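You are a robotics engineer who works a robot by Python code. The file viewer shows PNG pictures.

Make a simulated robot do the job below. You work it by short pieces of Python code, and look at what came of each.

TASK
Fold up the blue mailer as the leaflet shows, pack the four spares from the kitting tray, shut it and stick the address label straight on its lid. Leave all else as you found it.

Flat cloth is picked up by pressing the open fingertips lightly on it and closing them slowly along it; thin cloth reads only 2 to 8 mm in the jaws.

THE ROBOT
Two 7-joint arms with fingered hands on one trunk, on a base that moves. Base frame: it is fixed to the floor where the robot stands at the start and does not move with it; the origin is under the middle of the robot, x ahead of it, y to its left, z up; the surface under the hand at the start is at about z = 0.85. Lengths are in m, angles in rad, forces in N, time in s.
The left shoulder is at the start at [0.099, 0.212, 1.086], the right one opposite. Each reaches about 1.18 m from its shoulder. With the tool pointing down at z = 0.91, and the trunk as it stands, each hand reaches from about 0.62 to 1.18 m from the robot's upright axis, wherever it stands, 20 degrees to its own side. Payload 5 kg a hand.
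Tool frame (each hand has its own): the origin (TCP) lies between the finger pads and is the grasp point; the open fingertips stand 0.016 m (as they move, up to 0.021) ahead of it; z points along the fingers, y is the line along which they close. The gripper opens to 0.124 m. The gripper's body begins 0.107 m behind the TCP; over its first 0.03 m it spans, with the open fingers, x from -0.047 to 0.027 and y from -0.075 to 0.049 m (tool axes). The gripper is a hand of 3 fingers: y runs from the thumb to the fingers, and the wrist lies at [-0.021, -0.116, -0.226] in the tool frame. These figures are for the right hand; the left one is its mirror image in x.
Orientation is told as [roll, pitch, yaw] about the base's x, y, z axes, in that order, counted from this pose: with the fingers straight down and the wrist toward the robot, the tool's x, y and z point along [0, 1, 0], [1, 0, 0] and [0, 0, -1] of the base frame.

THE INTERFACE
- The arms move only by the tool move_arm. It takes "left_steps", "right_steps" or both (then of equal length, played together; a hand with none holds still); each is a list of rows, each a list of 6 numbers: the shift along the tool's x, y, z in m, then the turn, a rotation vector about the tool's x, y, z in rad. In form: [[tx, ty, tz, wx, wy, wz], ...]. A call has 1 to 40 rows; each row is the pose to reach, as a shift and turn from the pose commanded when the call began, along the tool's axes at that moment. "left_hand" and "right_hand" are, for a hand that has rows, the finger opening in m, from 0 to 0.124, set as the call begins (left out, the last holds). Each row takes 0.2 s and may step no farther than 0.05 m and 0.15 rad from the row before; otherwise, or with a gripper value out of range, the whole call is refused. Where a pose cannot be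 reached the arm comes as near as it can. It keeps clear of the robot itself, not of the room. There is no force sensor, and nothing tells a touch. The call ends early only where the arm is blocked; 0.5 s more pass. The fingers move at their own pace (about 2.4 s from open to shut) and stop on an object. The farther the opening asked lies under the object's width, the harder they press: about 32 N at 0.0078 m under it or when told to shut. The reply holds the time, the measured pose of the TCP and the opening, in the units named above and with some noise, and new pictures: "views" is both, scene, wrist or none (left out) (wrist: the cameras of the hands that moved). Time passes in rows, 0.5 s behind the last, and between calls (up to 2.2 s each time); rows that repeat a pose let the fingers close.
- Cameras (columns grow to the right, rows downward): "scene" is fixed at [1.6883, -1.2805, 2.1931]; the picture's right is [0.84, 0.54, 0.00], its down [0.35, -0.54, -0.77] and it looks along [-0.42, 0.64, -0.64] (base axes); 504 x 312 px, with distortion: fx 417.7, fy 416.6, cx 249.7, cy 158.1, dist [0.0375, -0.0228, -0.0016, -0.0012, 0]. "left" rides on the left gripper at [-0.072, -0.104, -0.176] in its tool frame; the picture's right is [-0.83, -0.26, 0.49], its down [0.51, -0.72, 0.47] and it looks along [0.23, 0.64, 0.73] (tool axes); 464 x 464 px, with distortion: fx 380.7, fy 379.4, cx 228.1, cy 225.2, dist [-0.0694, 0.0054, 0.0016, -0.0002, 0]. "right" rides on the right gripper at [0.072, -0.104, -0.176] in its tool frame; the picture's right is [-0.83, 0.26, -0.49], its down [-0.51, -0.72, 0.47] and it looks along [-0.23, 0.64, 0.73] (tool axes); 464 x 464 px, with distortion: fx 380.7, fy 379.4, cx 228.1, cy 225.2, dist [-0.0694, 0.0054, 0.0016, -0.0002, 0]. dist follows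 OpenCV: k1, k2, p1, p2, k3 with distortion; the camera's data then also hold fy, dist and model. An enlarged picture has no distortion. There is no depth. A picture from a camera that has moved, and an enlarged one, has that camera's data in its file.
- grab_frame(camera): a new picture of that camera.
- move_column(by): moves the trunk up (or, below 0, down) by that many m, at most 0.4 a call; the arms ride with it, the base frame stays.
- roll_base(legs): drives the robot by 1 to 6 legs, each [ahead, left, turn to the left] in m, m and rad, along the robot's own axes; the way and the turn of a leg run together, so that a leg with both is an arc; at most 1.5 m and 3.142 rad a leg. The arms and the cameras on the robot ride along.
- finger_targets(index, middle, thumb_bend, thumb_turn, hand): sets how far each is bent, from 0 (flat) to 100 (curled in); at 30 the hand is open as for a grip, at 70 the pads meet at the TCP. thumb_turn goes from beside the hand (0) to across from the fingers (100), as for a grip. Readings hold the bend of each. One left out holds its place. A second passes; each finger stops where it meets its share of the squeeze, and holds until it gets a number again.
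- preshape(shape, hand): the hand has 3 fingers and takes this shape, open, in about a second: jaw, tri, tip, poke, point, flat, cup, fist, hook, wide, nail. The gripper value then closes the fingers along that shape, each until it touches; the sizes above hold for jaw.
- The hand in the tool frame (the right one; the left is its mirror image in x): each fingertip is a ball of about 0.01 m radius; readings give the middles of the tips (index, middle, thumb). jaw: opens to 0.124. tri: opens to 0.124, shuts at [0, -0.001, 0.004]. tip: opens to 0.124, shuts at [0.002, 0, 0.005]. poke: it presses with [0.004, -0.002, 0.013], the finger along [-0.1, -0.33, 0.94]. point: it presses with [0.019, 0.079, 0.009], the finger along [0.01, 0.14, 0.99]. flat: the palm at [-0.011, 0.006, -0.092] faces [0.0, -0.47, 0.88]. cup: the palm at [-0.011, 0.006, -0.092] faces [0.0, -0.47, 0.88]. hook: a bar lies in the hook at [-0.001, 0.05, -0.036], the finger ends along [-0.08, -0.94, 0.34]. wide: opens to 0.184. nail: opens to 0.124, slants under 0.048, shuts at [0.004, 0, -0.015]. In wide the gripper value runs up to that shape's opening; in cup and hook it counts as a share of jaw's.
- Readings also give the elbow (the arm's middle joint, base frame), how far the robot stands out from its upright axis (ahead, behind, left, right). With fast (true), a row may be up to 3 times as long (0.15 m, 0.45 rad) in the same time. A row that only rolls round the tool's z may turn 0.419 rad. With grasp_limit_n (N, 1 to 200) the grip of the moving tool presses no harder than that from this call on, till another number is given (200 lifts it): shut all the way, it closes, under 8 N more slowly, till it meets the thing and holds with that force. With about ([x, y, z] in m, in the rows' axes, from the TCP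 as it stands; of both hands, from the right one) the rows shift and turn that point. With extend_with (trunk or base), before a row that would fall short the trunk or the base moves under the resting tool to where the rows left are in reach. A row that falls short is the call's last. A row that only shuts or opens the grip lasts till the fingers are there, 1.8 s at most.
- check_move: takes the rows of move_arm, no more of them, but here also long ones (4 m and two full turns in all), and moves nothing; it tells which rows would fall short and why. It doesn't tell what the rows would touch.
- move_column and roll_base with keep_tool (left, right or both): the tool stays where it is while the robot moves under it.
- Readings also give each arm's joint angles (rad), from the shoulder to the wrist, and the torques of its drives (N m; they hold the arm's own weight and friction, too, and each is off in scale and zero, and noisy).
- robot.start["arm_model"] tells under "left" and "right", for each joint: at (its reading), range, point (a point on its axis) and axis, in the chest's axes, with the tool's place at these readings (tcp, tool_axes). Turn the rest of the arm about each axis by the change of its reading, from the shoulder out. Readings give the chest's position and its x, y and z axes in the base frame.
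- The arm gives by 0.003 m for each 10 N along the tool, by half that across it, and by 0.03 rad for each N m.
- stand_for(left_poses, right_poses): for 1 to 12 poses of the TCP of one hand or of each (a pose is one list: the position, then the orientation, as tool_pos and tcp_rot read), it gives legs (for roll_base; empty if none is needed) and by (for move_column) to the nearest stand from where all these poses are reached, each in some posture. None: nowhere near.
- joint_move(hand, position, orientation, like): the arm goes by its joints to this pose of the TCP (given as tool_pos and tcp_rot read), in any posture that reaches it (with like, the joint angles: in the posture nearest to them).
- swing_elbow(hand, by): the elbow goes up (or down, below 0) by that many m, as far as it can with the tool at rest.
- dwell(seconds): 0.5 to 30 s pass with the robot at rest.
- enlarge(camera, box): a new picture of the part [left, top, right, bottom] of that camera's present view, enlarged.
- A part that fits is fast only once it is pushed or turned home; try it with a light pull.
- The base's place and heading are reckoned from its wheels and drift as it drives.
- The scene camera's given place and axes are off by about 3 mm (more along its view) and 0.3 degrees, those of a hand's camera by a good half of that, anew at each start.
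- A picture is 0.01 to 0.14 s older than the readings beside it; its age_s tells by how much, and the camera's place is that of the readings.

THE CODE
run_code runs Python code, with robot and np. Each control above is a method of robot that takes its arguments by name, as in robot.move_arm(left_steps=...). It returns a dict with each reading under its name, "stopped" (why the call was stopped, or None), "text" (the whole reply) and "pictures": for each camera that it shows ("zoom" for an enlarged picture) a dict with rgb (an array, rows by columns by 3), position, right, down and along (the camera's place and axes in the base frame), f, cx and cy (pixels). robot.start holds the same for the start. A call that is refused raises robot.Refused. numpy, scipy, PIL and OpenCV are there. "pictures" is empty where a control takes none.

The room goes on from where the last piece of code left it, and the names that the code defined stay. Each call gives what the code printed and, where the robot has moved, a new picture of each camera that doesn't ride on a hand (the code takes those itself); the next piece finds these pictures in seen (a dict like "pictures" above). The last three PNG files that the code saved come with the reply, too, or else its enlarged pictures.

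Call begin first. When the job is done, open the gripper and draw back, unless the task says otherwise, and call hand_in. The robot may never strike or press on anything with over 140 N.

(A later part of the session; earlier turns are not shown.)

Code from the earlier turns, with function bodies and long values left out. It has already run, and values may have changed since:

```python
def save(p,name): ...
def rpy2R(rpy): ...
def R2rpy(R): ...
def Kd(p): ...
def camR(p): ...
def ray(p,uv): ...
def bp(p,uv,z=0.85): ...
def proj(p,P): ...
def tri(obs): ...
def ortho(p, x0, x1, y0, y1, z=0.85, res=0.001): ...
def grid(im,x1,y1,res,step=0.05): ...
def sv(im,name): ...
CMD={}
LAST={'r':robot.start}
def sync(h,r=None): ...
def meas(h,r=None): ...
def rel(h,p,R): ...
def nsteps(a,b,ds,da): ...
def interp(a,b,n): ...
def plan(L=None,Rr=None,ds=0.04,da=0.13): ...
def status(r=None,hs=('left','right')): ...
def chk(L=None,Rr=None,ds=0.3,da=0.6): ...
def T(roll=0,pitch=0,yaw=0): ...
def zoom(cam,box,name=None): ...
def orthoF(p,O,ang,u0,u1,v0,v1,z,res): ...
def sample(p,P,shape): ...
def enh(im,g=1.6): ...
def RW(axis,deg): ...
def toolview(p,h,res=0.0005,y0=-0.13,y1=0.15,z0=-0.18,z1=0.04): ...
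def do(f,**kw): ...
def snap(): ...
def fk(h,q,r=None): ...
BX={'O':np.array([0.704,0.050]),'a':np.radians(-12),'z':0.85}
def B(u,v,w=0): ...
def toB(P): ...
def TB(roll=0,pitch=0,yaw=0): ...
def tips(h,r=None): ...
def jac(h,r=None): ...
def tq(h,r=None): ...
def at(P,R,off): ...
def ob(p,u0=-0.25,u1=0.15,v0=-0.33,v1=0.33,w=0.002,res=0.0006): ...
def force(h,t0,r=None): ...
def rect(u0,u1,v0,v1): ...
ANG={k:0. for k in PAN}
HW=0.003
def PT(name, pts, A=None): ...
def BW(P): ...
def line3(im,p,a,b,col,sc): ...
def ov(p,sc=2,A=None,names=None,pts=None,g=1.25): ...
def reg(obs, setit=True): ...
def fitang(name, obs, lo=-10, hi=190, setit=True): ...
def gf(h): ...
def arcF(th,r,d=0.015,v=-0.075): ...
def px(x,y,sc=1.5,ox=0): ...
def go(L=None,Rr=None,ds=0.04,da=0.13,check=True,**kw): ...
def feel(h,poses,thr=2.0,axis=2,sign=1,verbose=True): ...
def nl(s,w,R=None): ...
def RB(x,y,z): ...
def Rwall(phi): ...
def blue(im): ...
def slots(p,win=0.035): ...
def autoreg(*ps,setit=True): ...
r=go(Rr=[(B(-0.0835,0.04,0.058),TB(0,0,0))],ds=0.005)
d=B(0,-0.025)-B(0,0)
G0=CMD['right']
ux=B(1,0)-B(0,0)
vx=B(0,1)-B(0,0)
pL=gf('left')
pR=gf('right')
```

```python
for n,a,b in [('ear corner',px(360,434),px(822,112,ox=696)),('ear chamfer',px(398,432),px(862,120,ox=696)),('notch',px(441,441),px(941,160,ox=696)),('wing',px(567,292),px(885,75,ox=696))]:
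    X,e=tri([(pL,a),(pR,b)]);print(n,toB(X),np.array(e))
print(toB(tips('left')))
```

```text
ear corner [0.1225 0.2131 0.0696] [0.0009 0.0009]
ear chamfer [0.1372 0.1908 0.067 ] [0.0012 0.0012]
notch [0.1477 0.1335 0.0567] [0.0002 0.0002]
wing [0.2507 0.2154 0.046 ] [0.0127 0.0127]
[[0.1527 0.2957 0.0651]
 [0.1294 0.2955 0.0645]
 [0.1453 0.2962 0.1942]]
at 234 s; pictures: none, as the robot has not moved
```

```python
FT=np.array(LAST['r']['left_fingertips'][:2]).mean(0);print(FT)
R_=Rwall(0)
go(L=[at(B(0.142,0.27,0.023),R_,FT)],ds=0.02)
go(L=[at(B(0.142,0.125,0.023),R_,FT)],ds=0.015)
p1=gf('left')
go(Rr=[(G0[0]+[0,0,0.03]-vx*0.004,RW(ux,4)@G0[1])],ds=0.008)
p2=gf('left')
sv(np.hstack([ov(p1,1.5,names=[]),ov(p2,1.5,names=[])]),'a.png');zq=zoom('scene',[190,90,345,205],'b.png')
```

```text
[0.0039 0.0642 0.0048]
left pos [0.884  0.3119 0.9366] rpy [0.285 1.568 1.662] open 0.1112 err [ 0.7777  0.7586 -0.6   ] ang 0.003 q [1.908, 0.712, -1.042, 0.944, 2.126, -1.689, 1.658] elb [0.4655, 0.5681, 1.0046]
left pos [0.8563 0.1678 0.938 ] rpy [0.251 1.562 1.63 ] open 0.1121 err [ 0.745  -1.0055  0.8   ] ang 0.009 q [1.868, 0.679, -1.065, 1.234, 2.108, -1.477, 1.883] elb [0.474, 0.5572, 0.9879]
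right pos [0.6108 0.1088 0.939 ] rpy [ 0.072 -0.004 -0.192] open 0.0001 err [0.667  0.0695 1.    ] ang 0.005 q [2.339, 0.513, -1.529, 2.244, 1.098, -1.737, 1.89] elb [0.529, -0.3447, 1.1522]
at 239 s; pictures: scene, a.png, b.png
```

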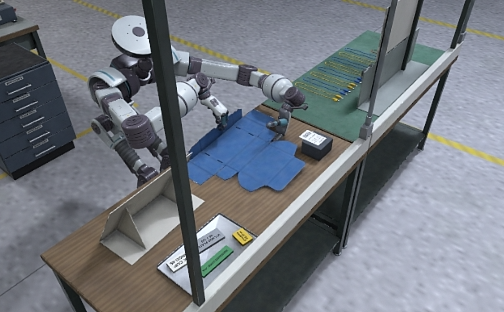

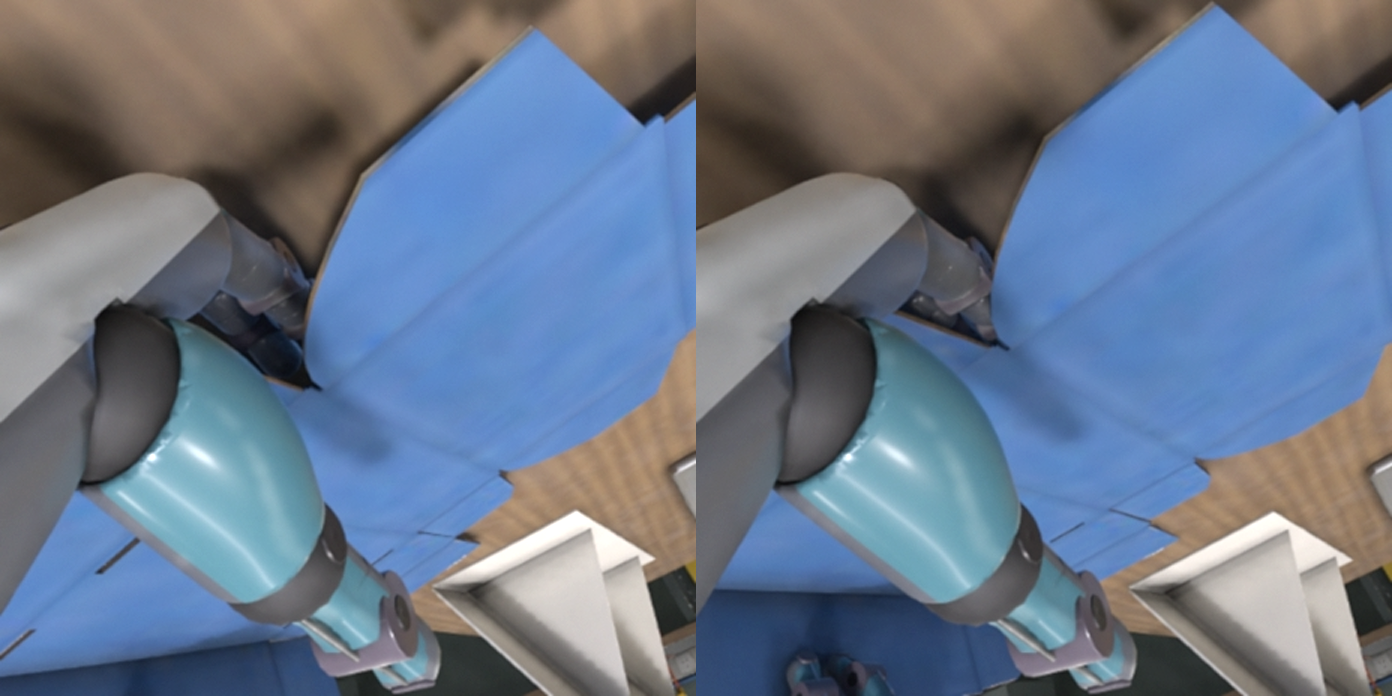

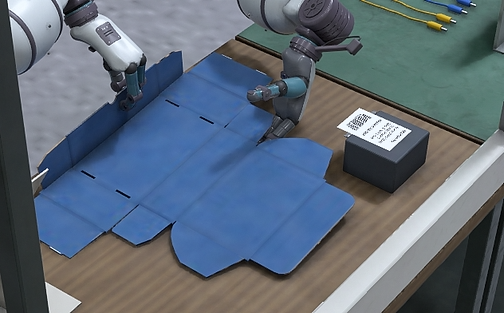

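```python
go(Rr=[(G0[0]+[0,0,0.004],G0[1])],ds=0.008)
go(Rr=[(None,None)],rh=0.04,quiet=True)
go(Rr=[(G0[0]+[0,0,0.075],G0[1])],ds=0.02,quiet=True)
r=go(Rr=[(B(0.0,-0.02,0.15),TB(0,0,65))],rh=0.124,grasp_limit_n=200)
r=go(Rr=[(B(0.01,-0.01,0.07),TB(0,0,65))],ds=0.02)
pL=gf('left');pR=gf('right')
sv(np.hstack([ov(pL,1.5),ov(pR,1.5)]),'a.png');zq=zoom('scene',[190,90,345,205],'b.png')
```

```text
right pos [0.6107 0.1142 0.9134] rpy [ 0.001 -0.004 -0.189] open 0.0001 err [-0.1963  1.543   1.4   ] ang 0.005 q [2.32, 0.466, -1.573, 2.217, 1.075, -1.772, 1.881] elb [0.5359, -0.3276, 1.1432]
right pos [0.6821 0.0512 1.0002] rpy [-0.004 -0.004  0.937] open 0.1161 err [-1.6033  1.5937  0.2   ] ang 0.008 q [2.325, 0.778, -1.422, 2.0, 1.548, -1.127, 0.332] elb [0.4583, -0.4552, 1.1396]
right pos [0.6954 0.0595 0.9209] rpy [-0.003 -0.004  0.937] open 0.1161 err [-0.0277  1.9855  0.9   ] ang 0.007 q [2.234, 0.771, -1.492, 1.998, 1.429, -1.035, 0.34] elb [0.4623, -0.45, 1.1067]
at 252 s; pictures: scene, a.png, b.png
```

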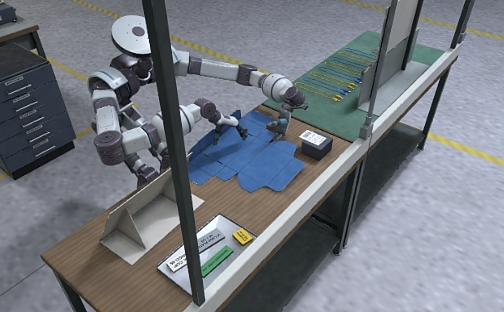

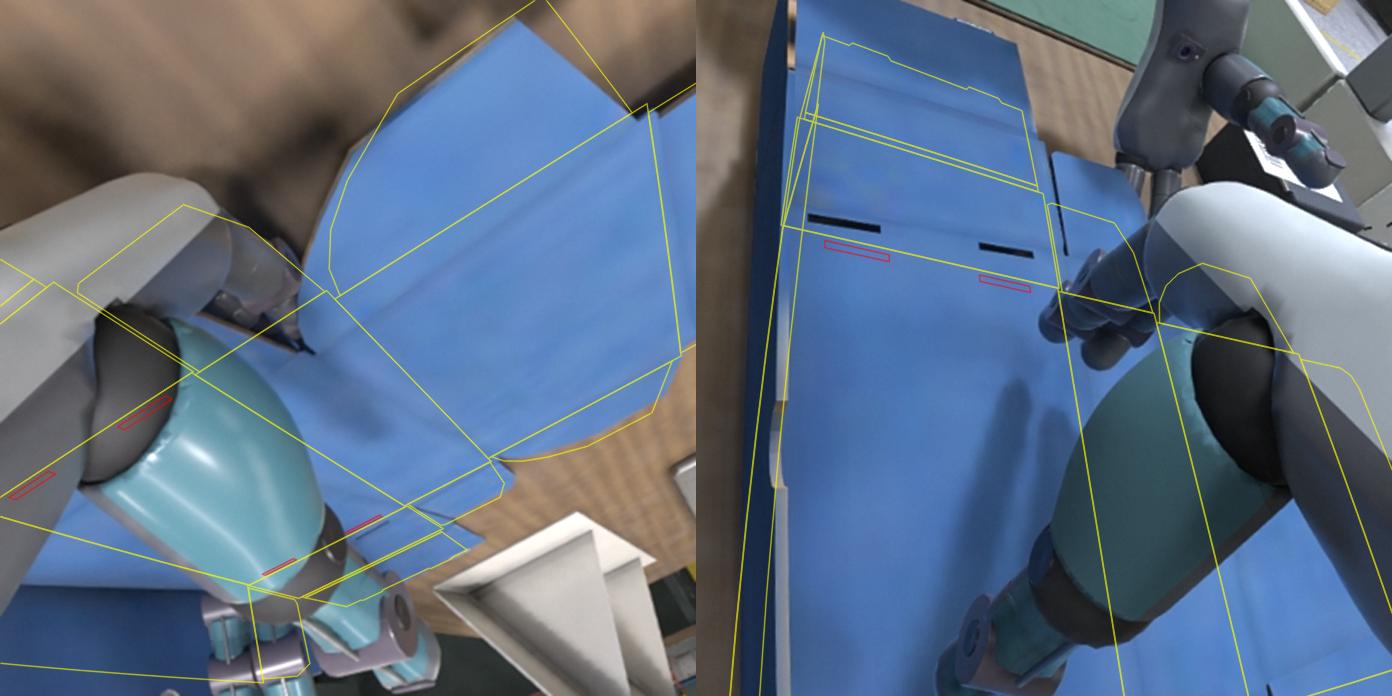

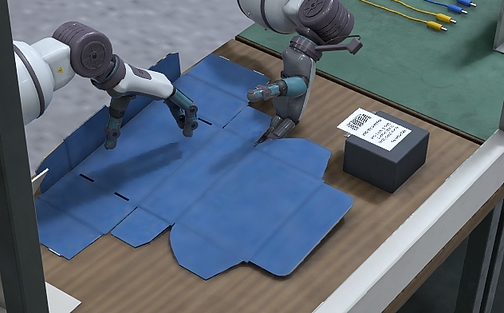

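```python
r=go(Rr=[(B(0.012,-0.005,0.009),TB(0,0,65))],ds=0.008)
print(toB(tips('right')),toB(tips('left')))
pL=gf('left');pR=gf('right');autoreg(pL,pR)
ANG['K']=30
sv(np.hstack([ov(pL,1.5),ov(pR,1.5)]),'a.png');zq=zoom('scene',[190,90,345,205],'b.png')
```

```text
right pos [0.6996 0.0615 0.8652] rpy [-0.01  -0.028  0.939] open 0.1154 err [ 1.255 -0.541  6.2  ] ang 0.030 q [2.152, 0.77, -1.527, 2.002, 1.319, -0.958, 0.358] elb [0.4608, -0.4484, 1.0762]
[[ 0.0364  0.0632  0.0132]
 [ 0.0584  0.0521  0.0122]
 [-0.018  -0.0713  0.0111]] [[0.1545 0.1245 0.0247]
 [0.1318 0.1246 0.0196]
 [0.1458 0.1225 0.1531]]
slots [(0.044, 0.122), (-0.044, 0.122)]
O [0.6861 0.066 ] a -5.66714036421129 shift [-0.0007 -0.0035] res mm [1.2738 1.0529]
at 259 s; pictures: scene, a.png, b.png
```

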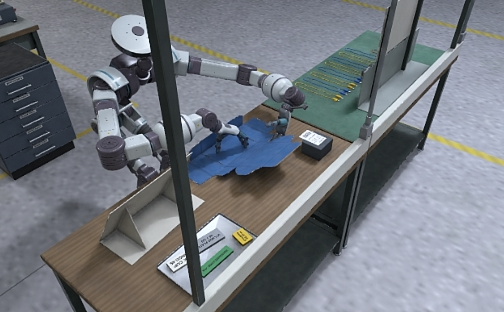

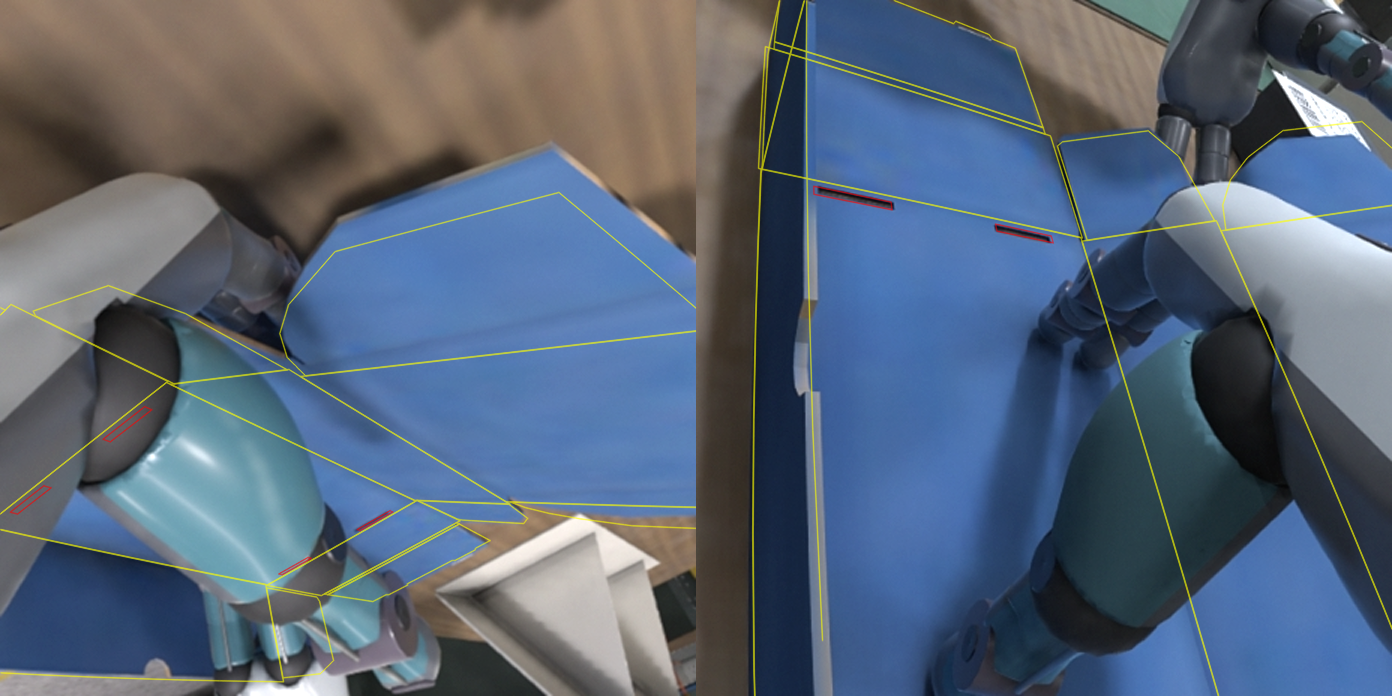

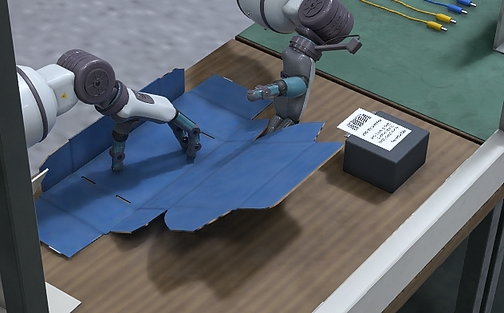

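```python
def arcK(th,r=0.06,d=0.015,v=0.11):
    t=np.radians(th);return B(0.082+r*np.cos(t)+d*np.sin(t),v,0.003+r*np.sin(t)-d*np.cos(t))
print(toB(tips('left')),toB(arcK(33)))
go(L=[at(arcK(36,v=0.113),Rwall(5),FT),at(arcK(45),Rwall(20),FT),at(arcK(55),Rwall(35),FT)],ds=0.008,da=0.06)
p1=gf('left')
go(L=[at(arcK(65),Rwall(50),FT),at(arcK(75),Rwall(65),FT),at(arcK(85),Rwall(80),FT)],ds=0.008,da=0.06)
pL=gf('left');pR=gf('right');autoreg(pL,pR)
ANG['K']=82
sv(np.hstack([ov(pL,1.5),ov(pR,1.5)]),'a.png');zq=zoom('scene',[170,80,325,195],'b.png');print(toB(tips('left')))
```

```text
[[0.1665 0.113  0.0247]
 [0.1438 0.1152 0.0196]
 [0.1576 0.1118 0.1531]] [0.1405 0.11   0.0231]
left pos [0.7923 0.1724 0.9463] rpy [-1.565  0.952 -0.088] open 0.1114 err [ 0.188   1.5878 -2.1007] ang 0.011 q [1.653, 0.935, -0.949, 1.74, 1.925, -0.911, 1.674] elb [0.3674, 0.6488, 0.9492]
left pos [0.7372 0.1773 0.9257] rpy [-1.566  0.174 -0.095] open 0.1116 err [ 0.2973  1.0091 -0.8025] ang 0.006 q [1.201, 0.956, -0.648, 1.925, 1.99, -0.461, 0.829] elb [0.2786, 0.6592, 0.86]
slots [(0.044, 0.122), (-0.044, 0.122)]
O [0.6807 0.0655] a -4.207964101042159 shift [-0.0053 -0.001 ] res mm [1.2165 1.0114]
[[ 0.1125  0.1088  0.0718]
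 [ 0.1081  0.1089  0.0493]
 [-0.0161  0.1127  0.0871]]
at 272 s; pictures: scene, a.png, b.png
```

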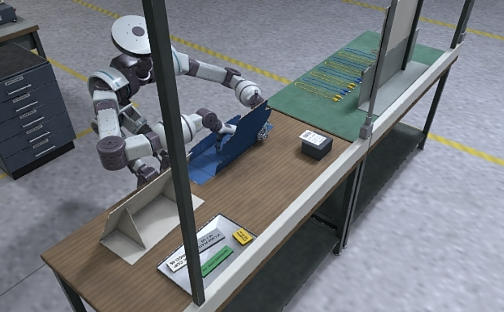

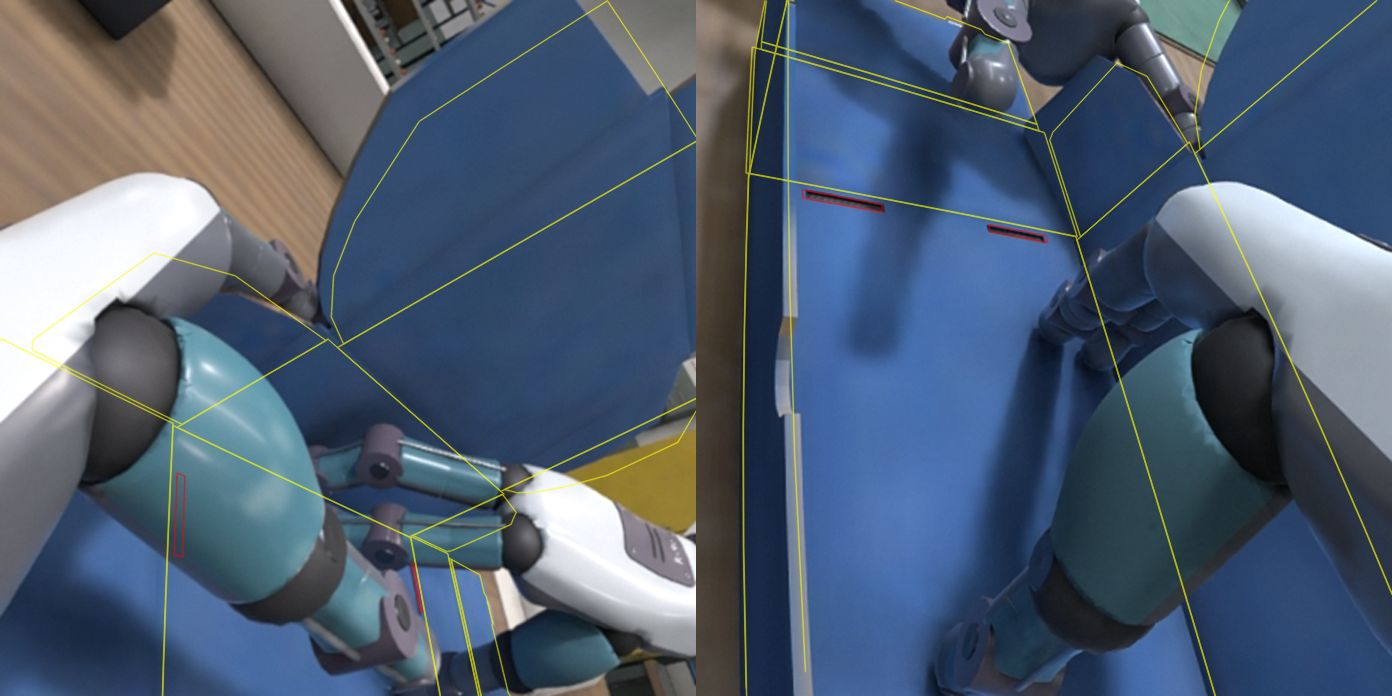

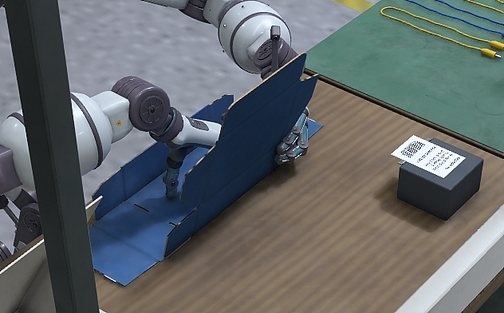

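```python
def RK(phi,tilt): return RW(B(1,0)-B(0,0),-tilt)@Rwall(phi)
print(RK(90,15)[:,2])
def arcP(th,r=0.06,v=0.112,d=0.0015):
    t=np.radians(th);return B(0.082+r*np.cos(t)+d*np.sin(t),v,0.003+r*np.sin(t)-d*np.cos(t))
R_=RK(80,8)
P=arcP(80,0.056,0.116)
go(L=[(P-R_[:,1]*0.025,R_)],lh=0.05,ds=0.005,da=0.03)
go(L=[(P,R_)],lh=0.0,ds=0.005)
go(L=[(None,None)],lh=0.0)
print(toB(tips('left')),LAST['r']['left_bend'])
pL=gf('left');pR=gf('right');autoreg(pL,pR)
sv(np.hstack([ov(pL,1.5),ov(pR,1.5)]),'a.png');zq=zoom('scene',[210,90,300,170],'b.png')
```

```text
[-0.0709 -0.9633  0.2588]
STOPPED stopped in row 5 (left hand): the arm was blocked; the commanded pose is now the measured one
t: 275.9
left_tool_pos: [0.7393, 0.1793, 0.932]
left_tcp_rot: [-1.623, 0.165, -0.095]
left_opening: 0.0871
left_shape: jaw
left_bend: [36.0, 37.0, 47.0, 100.0]
left_fingertips: [[-0.0084, 0.0631, 0.0053], [0.0155, 0.0595, 0.0051], [0.0001, -0.043, 0.0029]]
left_joint angles: [1.168, 0.916, -0.602, 1.901, 2.04, -0.466, 0.785]
left_joint torques: [40.65, 11.75, 22.44, -4.24, -1.03, 1.07, -0.18]
left_elbow: [0.2776, 0.6494, 0.8413]
right_tool_pos: [0.6933, 0.0646, 0.8671]
right_tcp_rot: [-0.013, -0.026, 0.953]
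right_opening: 0.1103
right_shape: jaw
right_bend: [30.0, 31.0, 38.0, 97.0]
right_fingertips: [[0.0083, 0.0717, 0.0039], [-0.0152, 0.0681, 0.0057], [0.0, -0.0676, 0.002]]
right_joint angles: [2.154, 0.768, -1.525, 2.002, 1.33, -0.962, 0.344]
right_joint torques: [39.02, 1.26, 15.67, -5.09, -0.37, 0.81, -0.18]
right_elbow: [0.4628, -0.4489, 1.0753]
left joints allow a turn about the tool's z of: [3.491, -2.793]
trunk travel left (down, up): [-0.279, 0.285]
robot x, y, heading: [-0.0058, 0.0711, 0.001]
stands out: [0.837, 0.301, 0.675, 0.597]
chest position: [0.0722, 0.069, 1.1023]
chest axes: [[0.8128, 0.0013, -0.5826], [-0.0009, 1.0, 0.001], [0.5826, -0.0003, 0.8128]]
stopped in row 5 (left hand): the arm was blocked; the commanded pose is now the measured one
left pos [0.7393 0.1793 0.932 ] rpy [-1.623  0.165 -0.095] open 0.0871 err [0. 0. 0.] ang 0.000 q [1.168, 0.916, -0.602, 1.901, 2.04, -0.466, 0.785] elb [0.2776, 0.6494, 0.8413]
STOPPED stopped in row 3 (left hand): the arm was blocked; the commanded pose is now the measured one
t: 277.6
left_tool_pos: [0.7404, 0.1807, 0.9343]
left_tcp_rot: [-1.621, 0.154, -0.093]
left_opening: 0.0419
left_shape: jaw
left_bend: [50.0, 51.0, 63.0, 100.0]
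left_fingertips: [[-0.0087, 0.0401, 0.0065], [0.0161, 0.0395, 0.0049], [-0.0001, -0.0216, 0.004]]
left_joint angles: [1.162, 0.909, -0.592, 1.895, 2.042, -0.469, 0.771]
left_joint torques: [32.21, 4.05, 13.25, -5.1, -0.29, 0.88, -0.1]
left_elbow: [0.277, 0.6468, 0.8389]
right_tool_pos: [0.6919, 0.0645, 0.8669]
right_tcp_rot: [-0.017, -0.025, 0.964]
right_opening: 0.1162
right_shape: jaw
right_bend: [30.0, 30.0, 34.0, 97.0]
right_fingertips: [[0.0083, 0.0717, 0.0039], [-0.0172, 0.0715, 0.0051], [-0.0009, -0.0726, 0.0014]]
right_joint angles: [2.154, 0.77, -1.525, 2.002, 1.332, -0.962, 0.333]
right_joint torques: [39.24, 2.23, 16.22, -5.92, -0.45, 1.67, -0.1]
right_elbow: [0.4628, -0.4489, 1.0753]
left joints allow a turn about the tool's z of: [3.316, -2.793]
trunk travel left (down, up): [-0.279, 0.284]
robot x, y, heading: [-0.0058, 0.0715, 0.001]
stands out: [0.828, 0.301, 0.673, 0.597]
chest position: [0.0718, 0.0683, 1.1019]
chest axes: [[0.8135, 0.0025, -0.5815], [-0.0021, 1.0, 0.0014], [0.5815, 0.0001, 0.8135]]
stopped in row 3 (left hand): the arm was blocked; the commanded pose is now the measured one
left pos [0.7404 0.1807 0.9343] rpy [-1.621  0.154 -0.093] open 0.0419 err [0. 0. 0.] ang 0.000 q [1.162, 0.909, -0.592, 1.895, 2.042, -0.469, 0.771] elb [0.277, 0.6468, 0.8389]
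left pos [0.7402 0.1804 0.9339] rpy [-1.621  0.154 -0.093] open 0.0394 err [-0.2 -0.3 -0.4] ang 0.000 q [1.161, 0.911, -0.592, 1.899, 2.04, -0.468, 0.773] elb [0.2749, 0.6474, 0.8397]
[[0.0921 0.1136 0.0871]
 [0.0874 0.1126 0.0622]
 [0.0349 0.1158 0.0863]] [50.0, 51.0, 66.0, 100.0]
slots [(0.044, 0.122), (0.044, 0.122)]
at 282 s; pictures: scene, a.png, b.png
```

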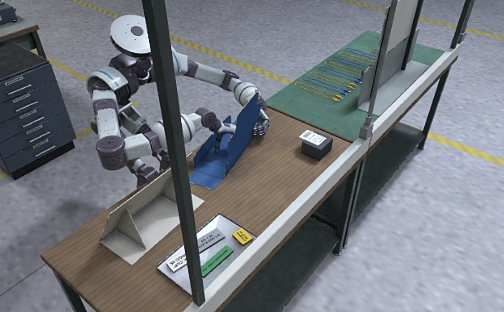

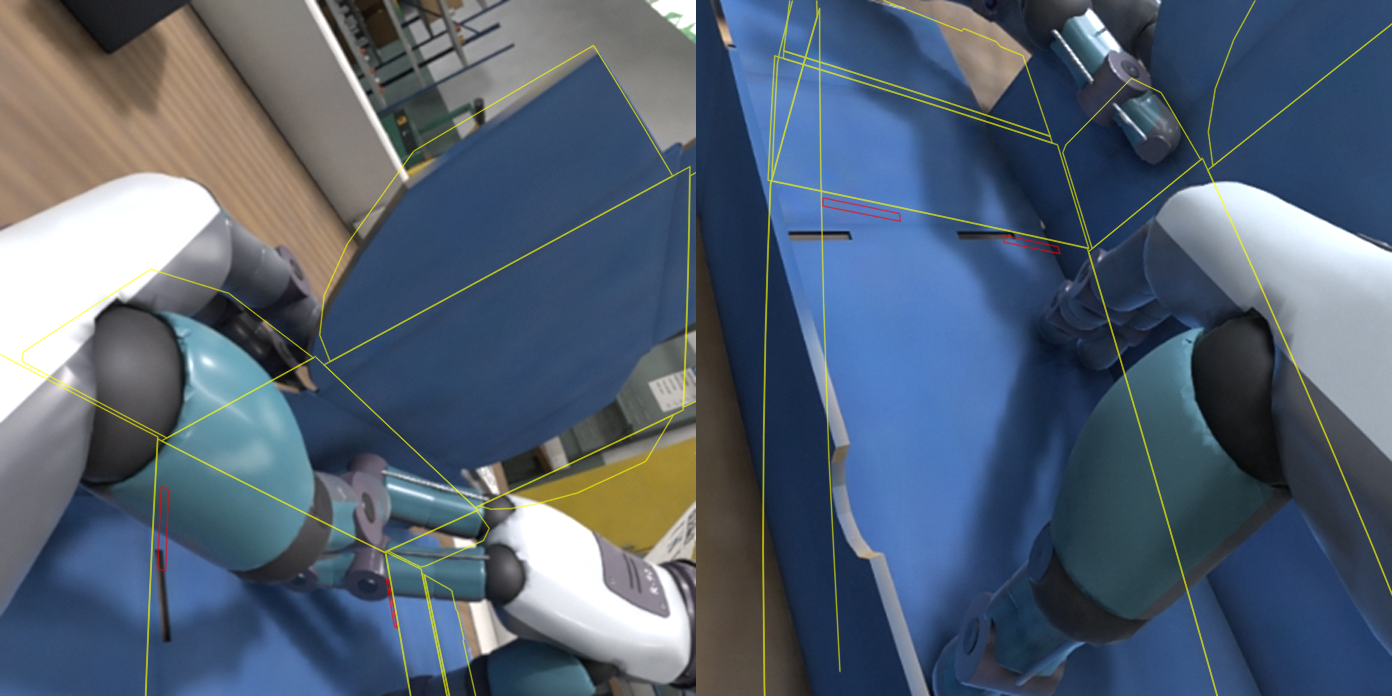

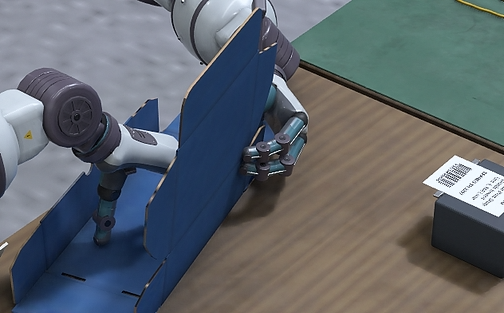

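```python
def RK(phi,tilt): return RW(B(1,0)-B(0,0),tilt)@Rwall(phi)
sync('left');p0,Rc=CMD['left']
print(fk('left',LAST['r']['left_joint angles'])[2])
go(L=[(p0+(B(0.012,0)-B(0,0)),RW(B(1,0)-B(0,0),15)@Rc)],lh=0.06,da=0.05)
r=do('swing_elbow',hand='left',by=0.12);status()
print(fk('left',LAST['r']['left_joint angles'])[2])
pL=gf('left');pR=gf('right')
sv(np.hstack([ov(pL,1.5),ov(pR,1.5)]),'a.png')
```

```text
[[0.089  0.1963 1.0908]
 [0.0888 0.2801 1.0909]
 [0.1337 0.3937 1.0156]
 [0.2722 0.6467 0.8417]
 [0.4051 0.588  0.8545]
 [0.6418 0.4148 0.9187]
 [0.6707 0.3681 0.9158]]
STOPPED stopped in row 2 (left hand): the arm was blocked; the commanded pose is now the measured one
t: 282.8
left_tool_pos: [0.7432, 0.1821, 0.9346]
left_tcp_rot: [-1.62, 0.155, -0.082]
left_opening: 0.0254
left_shape: jaw
left_bend: [57.0, 57.0, 77.0, 100.0]
left_fingertips: [[-0.008, 0.0296, 0.0038], [0.015, 0.0305, 0.0036], [-0.0016, 0.005, -0.0029]]
left_joint angles: [1.168, 0.915, -0.597, 1.901, 2.03, -0.459, 0.784]
left_joint torques: [32.13, 8.89, 15.53, -0.28, 0.21, 0.7, -0.18]
left_elbow: [0.2788, 0.6487, 0.8431]
right_tool_pos: [0.692, 0.0667, 0.8665]
right_tcp_rot: [-0.017, -0.02, 0.975]
right_opening: 0.1161
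right_shape: jaw
right_bend: [30.0, 30.0, 34.0, 97.0]
right_fingertips: [[0.0083, 0.0717, 0.0039], [-0.0166, 0.0737, 0.0041], [0.0009, -0.0719, 0.0016]]
right_joint angles: [2.154, 0.768, -1.525, 2.004, 1.34, -0.963, 0.321]
right_joint torques: [40.15, 3.27, 16.74, -5.0, -0.4, 1.34, -0.09]
right_elbow: [0.4638, -0.4474, 1.0759]
left joints allow a turn about the tool's z of: [3.491, -2.793]
trunk travel left (down, up): [-0.279, 0.284]
robot x, y, heading: [-0.0057, 0.0716, 0.001]
stands out: [0.826, 0.299, 0.675, 0.597]
chest position: [0.0735, 0.0675, 1.103]
chest axes: [[0.8121, 0.0025, -0.5835], [-0.0023, 1.0, 0.0011], [0.5835, 0.0005, 0.8121]]
stopped in row 2 (left hand): the arm was blocked; the commanded pose is now the measured one
left pos [0.7432 0.1821 0.9346] rpy [-1.62   0.155 -0.082] open 0.0254 err [0. 0. 0.] ang 0.000 q [1.168, 0.915, -0.597, 1.901, 2.03, -0.459, 0.784] elb [0.2788, 0.6487, 0.8431]
left pos [0.7463 0.1832 0.9298] rpy [-1.623  0.158 -0.086] open 0.0659 err [ 3.1  1.1 -4.8] ang 0.006 q [1.574, 1.094, -1.168, 1.897, 2.862, -0.257, 0.11] elb [0.303, 0.6929, 0.9565]
right pos [0.6961 0.068  0.8674] rpy [-0.016 -0.023  0.973] open 0.1163 err [-2.245  5.959  8.4  ] ang 0.041 q [2.155, 0.77, -1.522, 2.005, 1.339, -0.962, 0.325] elb [0.464, -0.4485, 1.0756]
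[[0.094  0.1978 1.0908]
 [0.0938 0.2816 1.0907]
 [0.147  0.4093 1.0523]
 [0.3031 0.692  0.9568]
 [0.4288 0.6209 0.9366]
 [0.6473 0.4159 0.9171]
 [0.6765 0.3694 0.9141]]
at 286 s; pictures: scene, a.png
```

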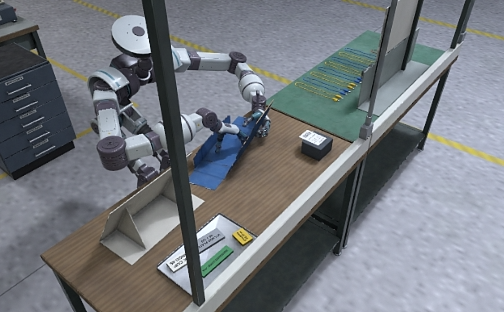

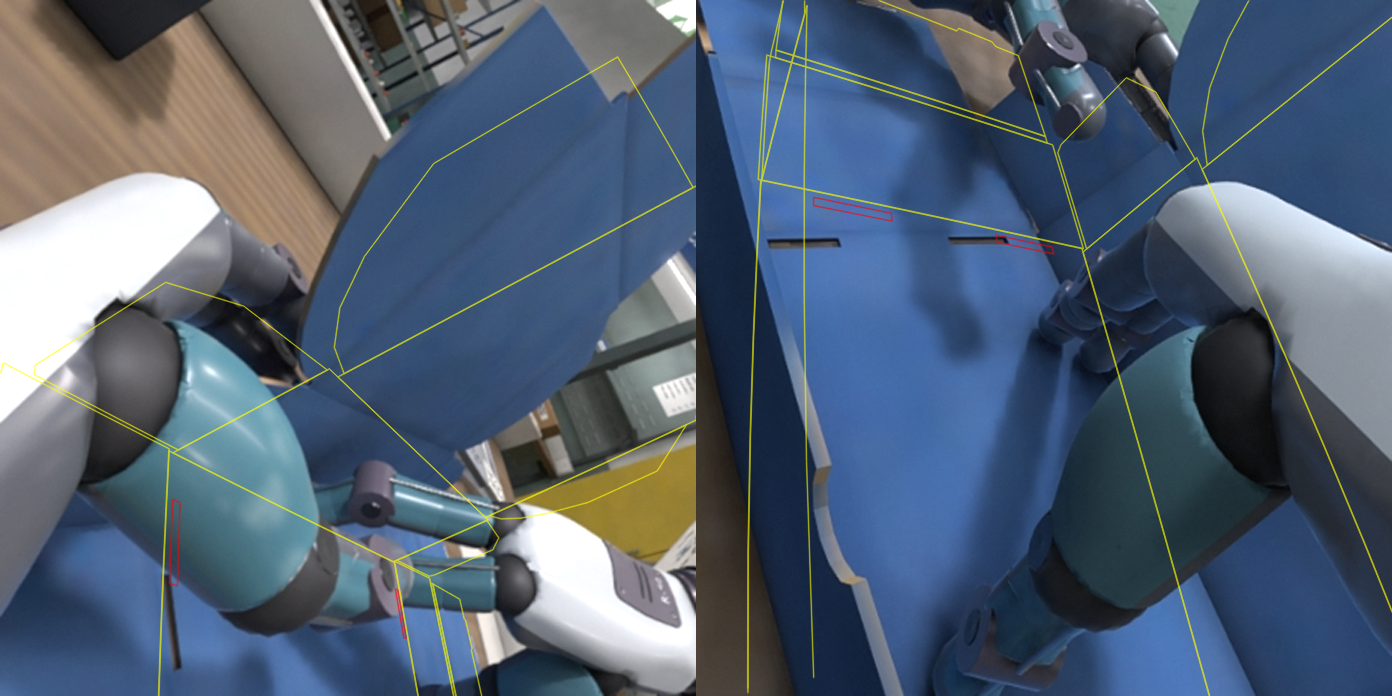

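```python
sync('left');p0,Rc=CMD['left'];print(tq('left'))
ux=B(1,0)-B(0,0)
r=go(L=[(p0+[0,0,0.004],RW(ux,3)@Rc),(p0+ux*0.01+[0,0,0.0],RW(ux,20)@Rc)],da=0.04)
print(fk('left',LAST['r']['left_joint angles'])[2],tq('left'))
pL=gf('left');pR=gf('right')
sv(np.hstack([ov(pL,1.5,names=[]),ov(pR,1.5,names=[])]),'a.png')
```

```text
[31.36 10.94 19.73  5.    0.35 -0.62 -0.08]
left pos [0.7557 0.181  0.9308] rpy [-1.268  0.152 -0.033] open 0.065 err [-0.573  -1.4662  1.    ] ang 0.003 q [2.182, 1.122, -1.756, 1.932, 2.258, -0.211, 0.703] elb [0.3357, 0.6974, 1.0754]
[[0.0945 0.1988 1.0897]
 [0.0943 0.2826 1.0897]
 [0.1563 0.4121 1.0887]
 [0.3326 0.6989 1.0791]
 [0.4535 0.6227 1.0503]
 [0.6558 0.4078 0.9953]
 [0.6853 0.3649 0.9773]] [33.51 -3.27 20.93 -0.54  0.44  1.27 -0.17]
at 290 s; pictures: scene, a.png
```

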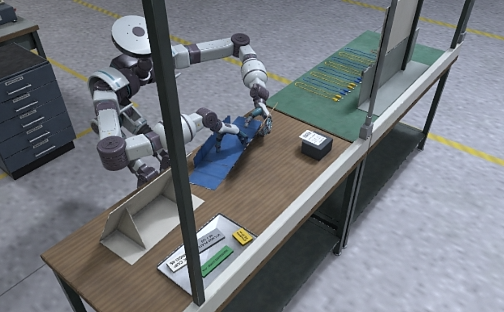

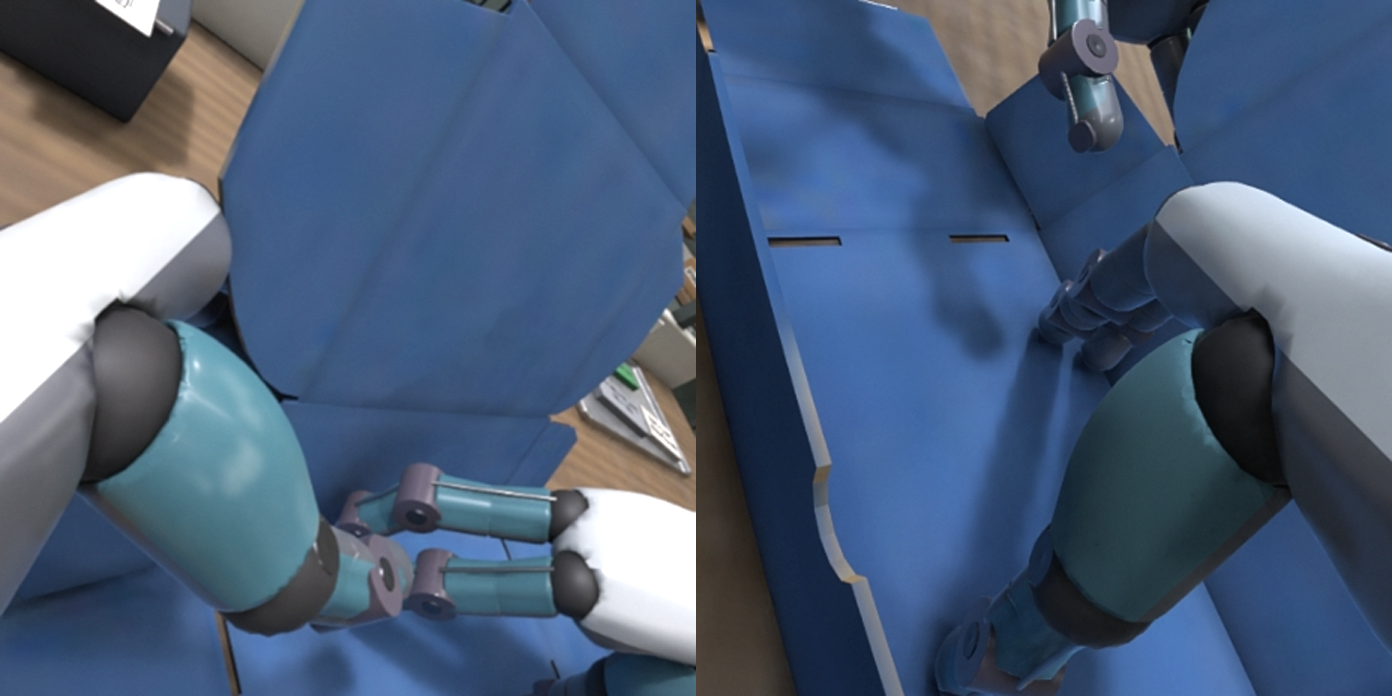

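```python
reg([(pR,px(768,243,ox=696),(-.061,.122,HW)),(pR,px(840,241,ox=696),(-.027,.122,HW)),(pR,px(950,239,ox=696),(.027,.122,HW)),(pR,px(1008,238,ox=696),(.061,.122,HW))])
print(toB(tips('left')),toB(tips('right')))
sync('right');p0,Rc=CMD['right']
go(Rr=[(p0+[-0.005,0,0.02],None),(p0+[-0.02,-0.01,0.11],None),(B(-0.02,-0.16,0.14),TB(0,0,45))],ds=0.025)
pL=gf('left');pR=gf('right');autoreg(pL,pR)
ANG['K']=55
sv(np.hstack([ov(pL,1.5),ov(pR,1.5)]),'a.png')
```

```text
O [0.6875 0.0564] a 10.484110789536935 shift [ 0.0075 -0.0086] res mm [4.2083 1.1059 2.0471 1.9712]
[[0.1336 0.0918 0.0796]
 [0.125  0.1018 0.0596]
 [0.0489 0.1153 0.0865]] [[ 0.0545  0.0665  0.014 ]
 [ 0.0714  0.0503  0.0135]
 [-0.0416 -0.0405  0.0128]]
right pos [ 0.6973 -0.1034  0.9876] rpy [0.003 0.003 0.971] open 0.1174 err [ 0.3045  1.2141 -2.4   ] ang 0.005 q [2.306, 1.044, -1.407, 1.958, 1.74, -1.141, -0.033] elb [0.3697, -0.5356, 1.1171]
slots [(0.044, -0.122), (-0.044, -0.122)]
O [0.6778 0.0497] a 10.756228076840678 shift [-0.0108 -0.0048] res mm [1.0494 0.9522]
at 296 s; pictures: scene, a.png
```

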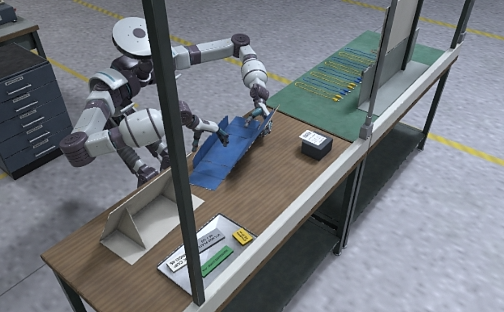

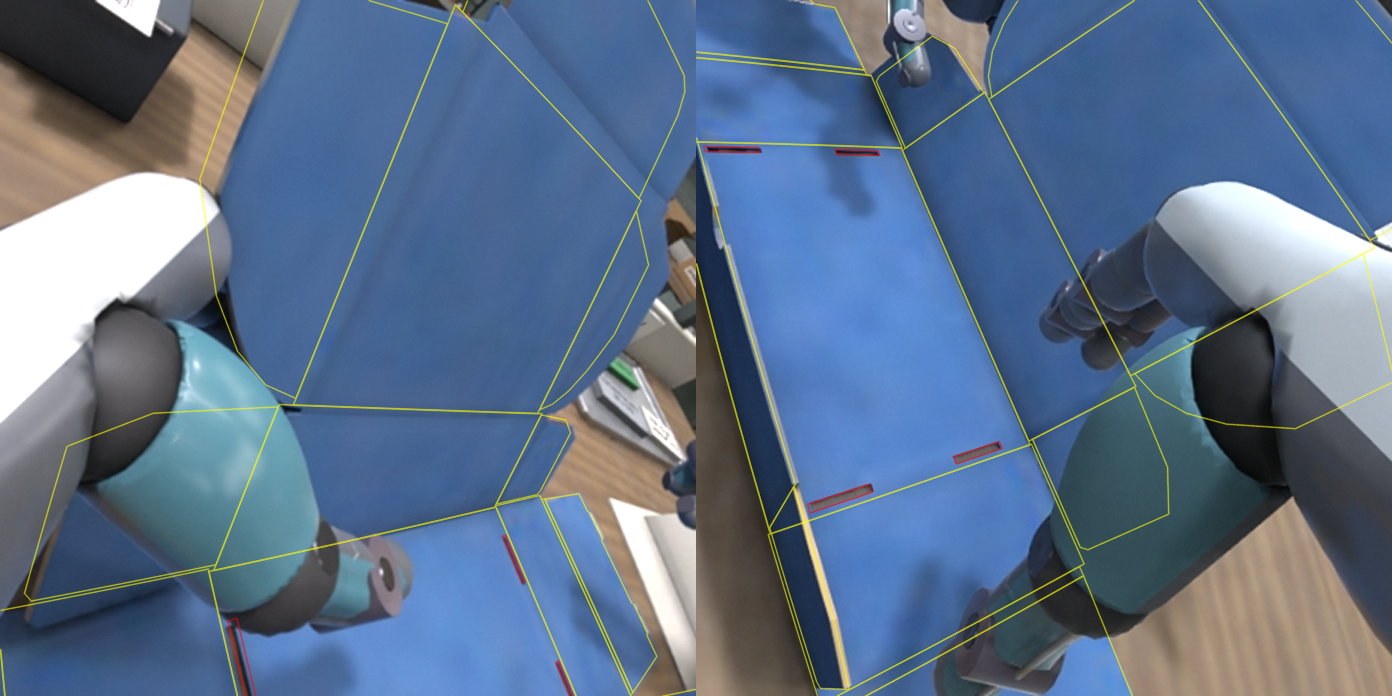

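```python
def clear(h,r=None):
    r=r or LAST['r'];tcp,Rt,pts,axs=fk(h,r[h+'_joint angles'],r)
    P=np.vstack([np.linspace(pts[2],pts[3],12),np.linspace(pts[3],pts[5],16),np.linspace(pts[5],pts[6],4)])
    edge=0.539+0.1*P[:,1]
    d=np.hypot(np.maximum(edge-P[:,0],0),np.maximum(P[:,2]-0.855,0))
    S=np.array([[0.616+0.15*t+0.07*(y+0.293),y,0.85+0.265*t] for t in np.linspace(0,1,12) for y in np.linspace(-0.293,-0.71,15)])
    ds=np.min(np.linalg.norm(P[:,None]-S[None],axis=2))
    return round(d.min()-0.06,3),round(ds-0.06,3)
_status=status
def status(r=None,hs=('left','right')):
    _status(r,hs);print('  clearance (table,stand)',[(h,*map(float,clear(h,r))) for h in hs])
p0,Rc=CMD['left'];vx=B(0,1)-B(0,0)
go(L=[(p0-Rc[:,2]*0.12,None),(p0-Rc[:,2]*0.17+[0,0,0.08],None)],ds=0.02)
pL=gf('left');pR=gf('right');autoreg(pL,pR)
sv(np.hstack([ov(pL,1.5),ov(pR,1.5)]),'a.png')
z=zoom('scene',[200,20,420,170]);sv(grid(ortho(z,0.5,1.25,0.1,1.1,0.855,0.0012),1.25,1.1,0.0012,0.1),'b.png')
```

```text
left pos [0.7692 0.3444 1.0617] rpy [-1.261  0.151 -0.031] open 0.0605 err [ 0.2669 -0.1042  2.0662] ang 0.009 q [2.196, 1.295, -1.477, 1.759, 2.438, -0.654, 0.588] elb [0.2603, 0.7309, 1.0859]
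  clearance (table,stand) [('left', 0.193, 0.761)]
slots [(0.044, -0.122), (-0.044, -0.122)]
O [0.6776 0.0498] a 10.940646864048029 shift [-0.0002  0.0001] res mm [1.0533 0.9556]
at 304 s; pictures: scene, a.png, b.png
```

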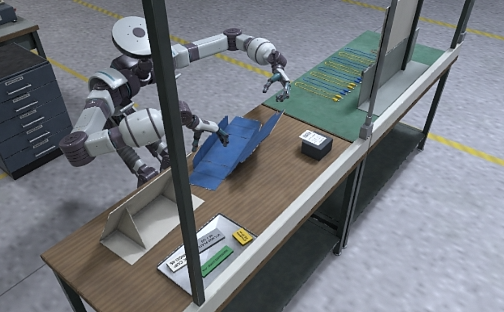

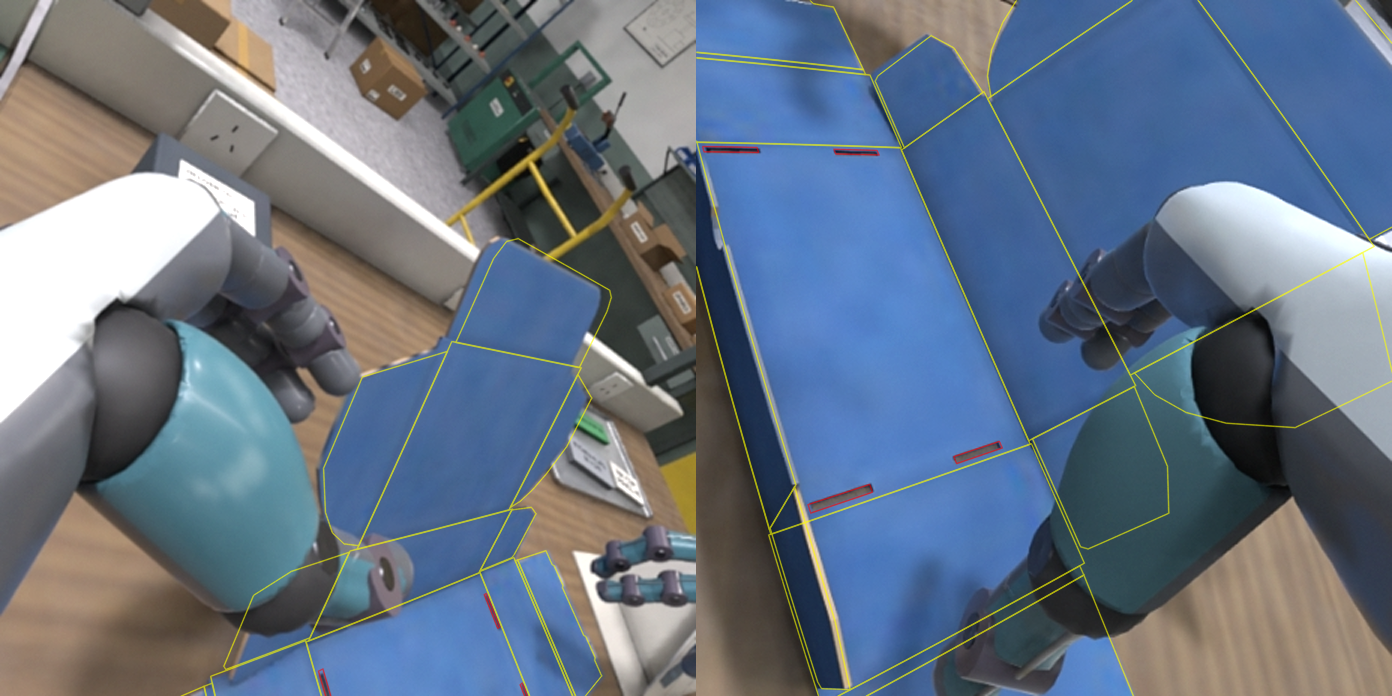

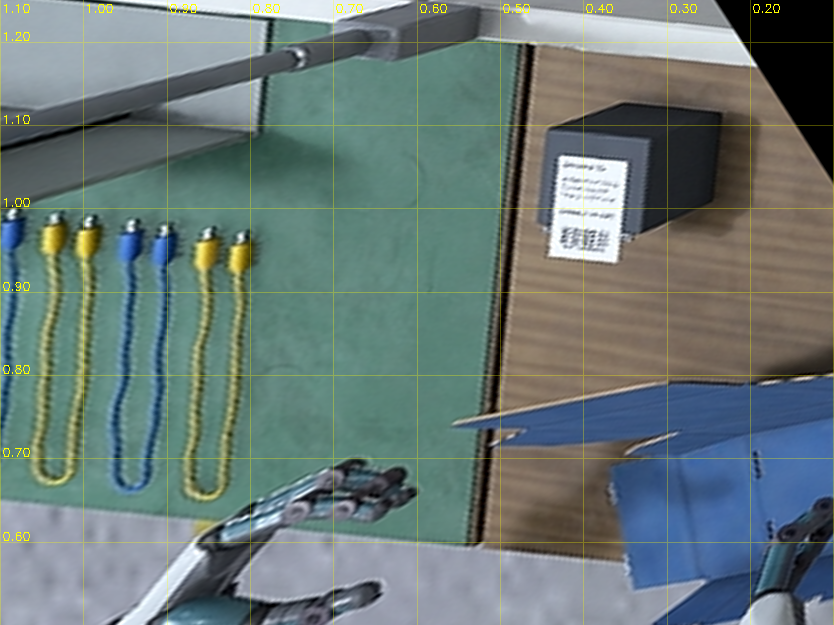

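```python
go(L=[([0.78,0.52,1.12],None)])
def carry(O,adeg,v=-0.035,h='right',lift=0.004,w=0.056,yaw=0):
    k='Rr' if h=='right' else 'L';hk='rh' if h=='right' else 'lh'
    go(**{k:[(B(-0.0835,v,0.14),TB(0,0,yaw))],hk:0.035},quiet=True)
    go(**{k:[(B(-0.0835,v,w),None)]},ds=0.02,quiet=True)
    go(**{k:[(None,None)],hk:0.0},grasp_limit_n=15,quiet=True)
    go(**{k:[(B(-0.0835,v,w+lift),None)]},quiet=True)
    BX['O']=np.array(O,float);BX['a']=np.radians(adeg)
    go(**{k:[(B(-0.0835,v,w+lift),TB(0,0,yaw)),(B(-0.0835,v,w),None)]},ds=0.015,da=0.05,quiet=True)
    go(**{k:[(None,None)],hk:0.035},quiet=True,grasp_limit_n=200)
    go(**{k:[(B(-0.0835,v,0.14),None)]},ds=0.02)
carry([0.72,0.15],-5)
r=do('roll_base',legs=[[-0.10,0.08,0]]);sync('left');sync('right');print(r['robot x, y, heading'])
go(Rr=[(B(-0.04,-0.16,0.15),TB(0,0,45))],rh=0.124)
pL=gf('left');pR=gf('right');autoreg(pL,pR)
sv(np.hstack([ov(pL,1.5),ov(pR,1.5)]),'a.png')
```

```text
left pos [0.7836 0.5204 1.1214] rpy [-1.263  0.152 -0.032] open 0.0605 err [3.6 0.4 1.4] ang 0.007 q [2.192, 1.311, -1.346, 1.379, 2.559, -1.051, 0.412] elb [0.2524, 0.7359, 1.0959]
  clearance (table,stand) [('left', 0.251, 0.836)]
right pos [0.6343 0.1227 0.9881] rpy [-0.005  0.004 -0.087] open 0.0344 err [ 0.5327  0.2893 -1.9   ] ang 0.006 q [2.398, 0.48, -1.473, 2.131, 1.183, -1.737, 1.679] elb [0.5282, -0.3282, 1.177]
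  clearance (table,stand) [('right', 0.252, 0.176)]
[-0.1012, 0.1488, -0.004]
right pos [ 0.6654 -0.0074  0.999 ] rpy [0.001 0.001 0.697] open 0.1231 err [-0.8073 -1.4951 -1.    ] ang 0.002 q [2.286, 0.929, -1.372, 1.852, 1.534, -1.185, 0.26] elb [0.3137, -0.426, 1.1181]
  clearance (table,stand) [('right', 0.254, 0.21)]
slots [(0.044, -0.122)]
at 325 s; pictures: scene, a.png
```

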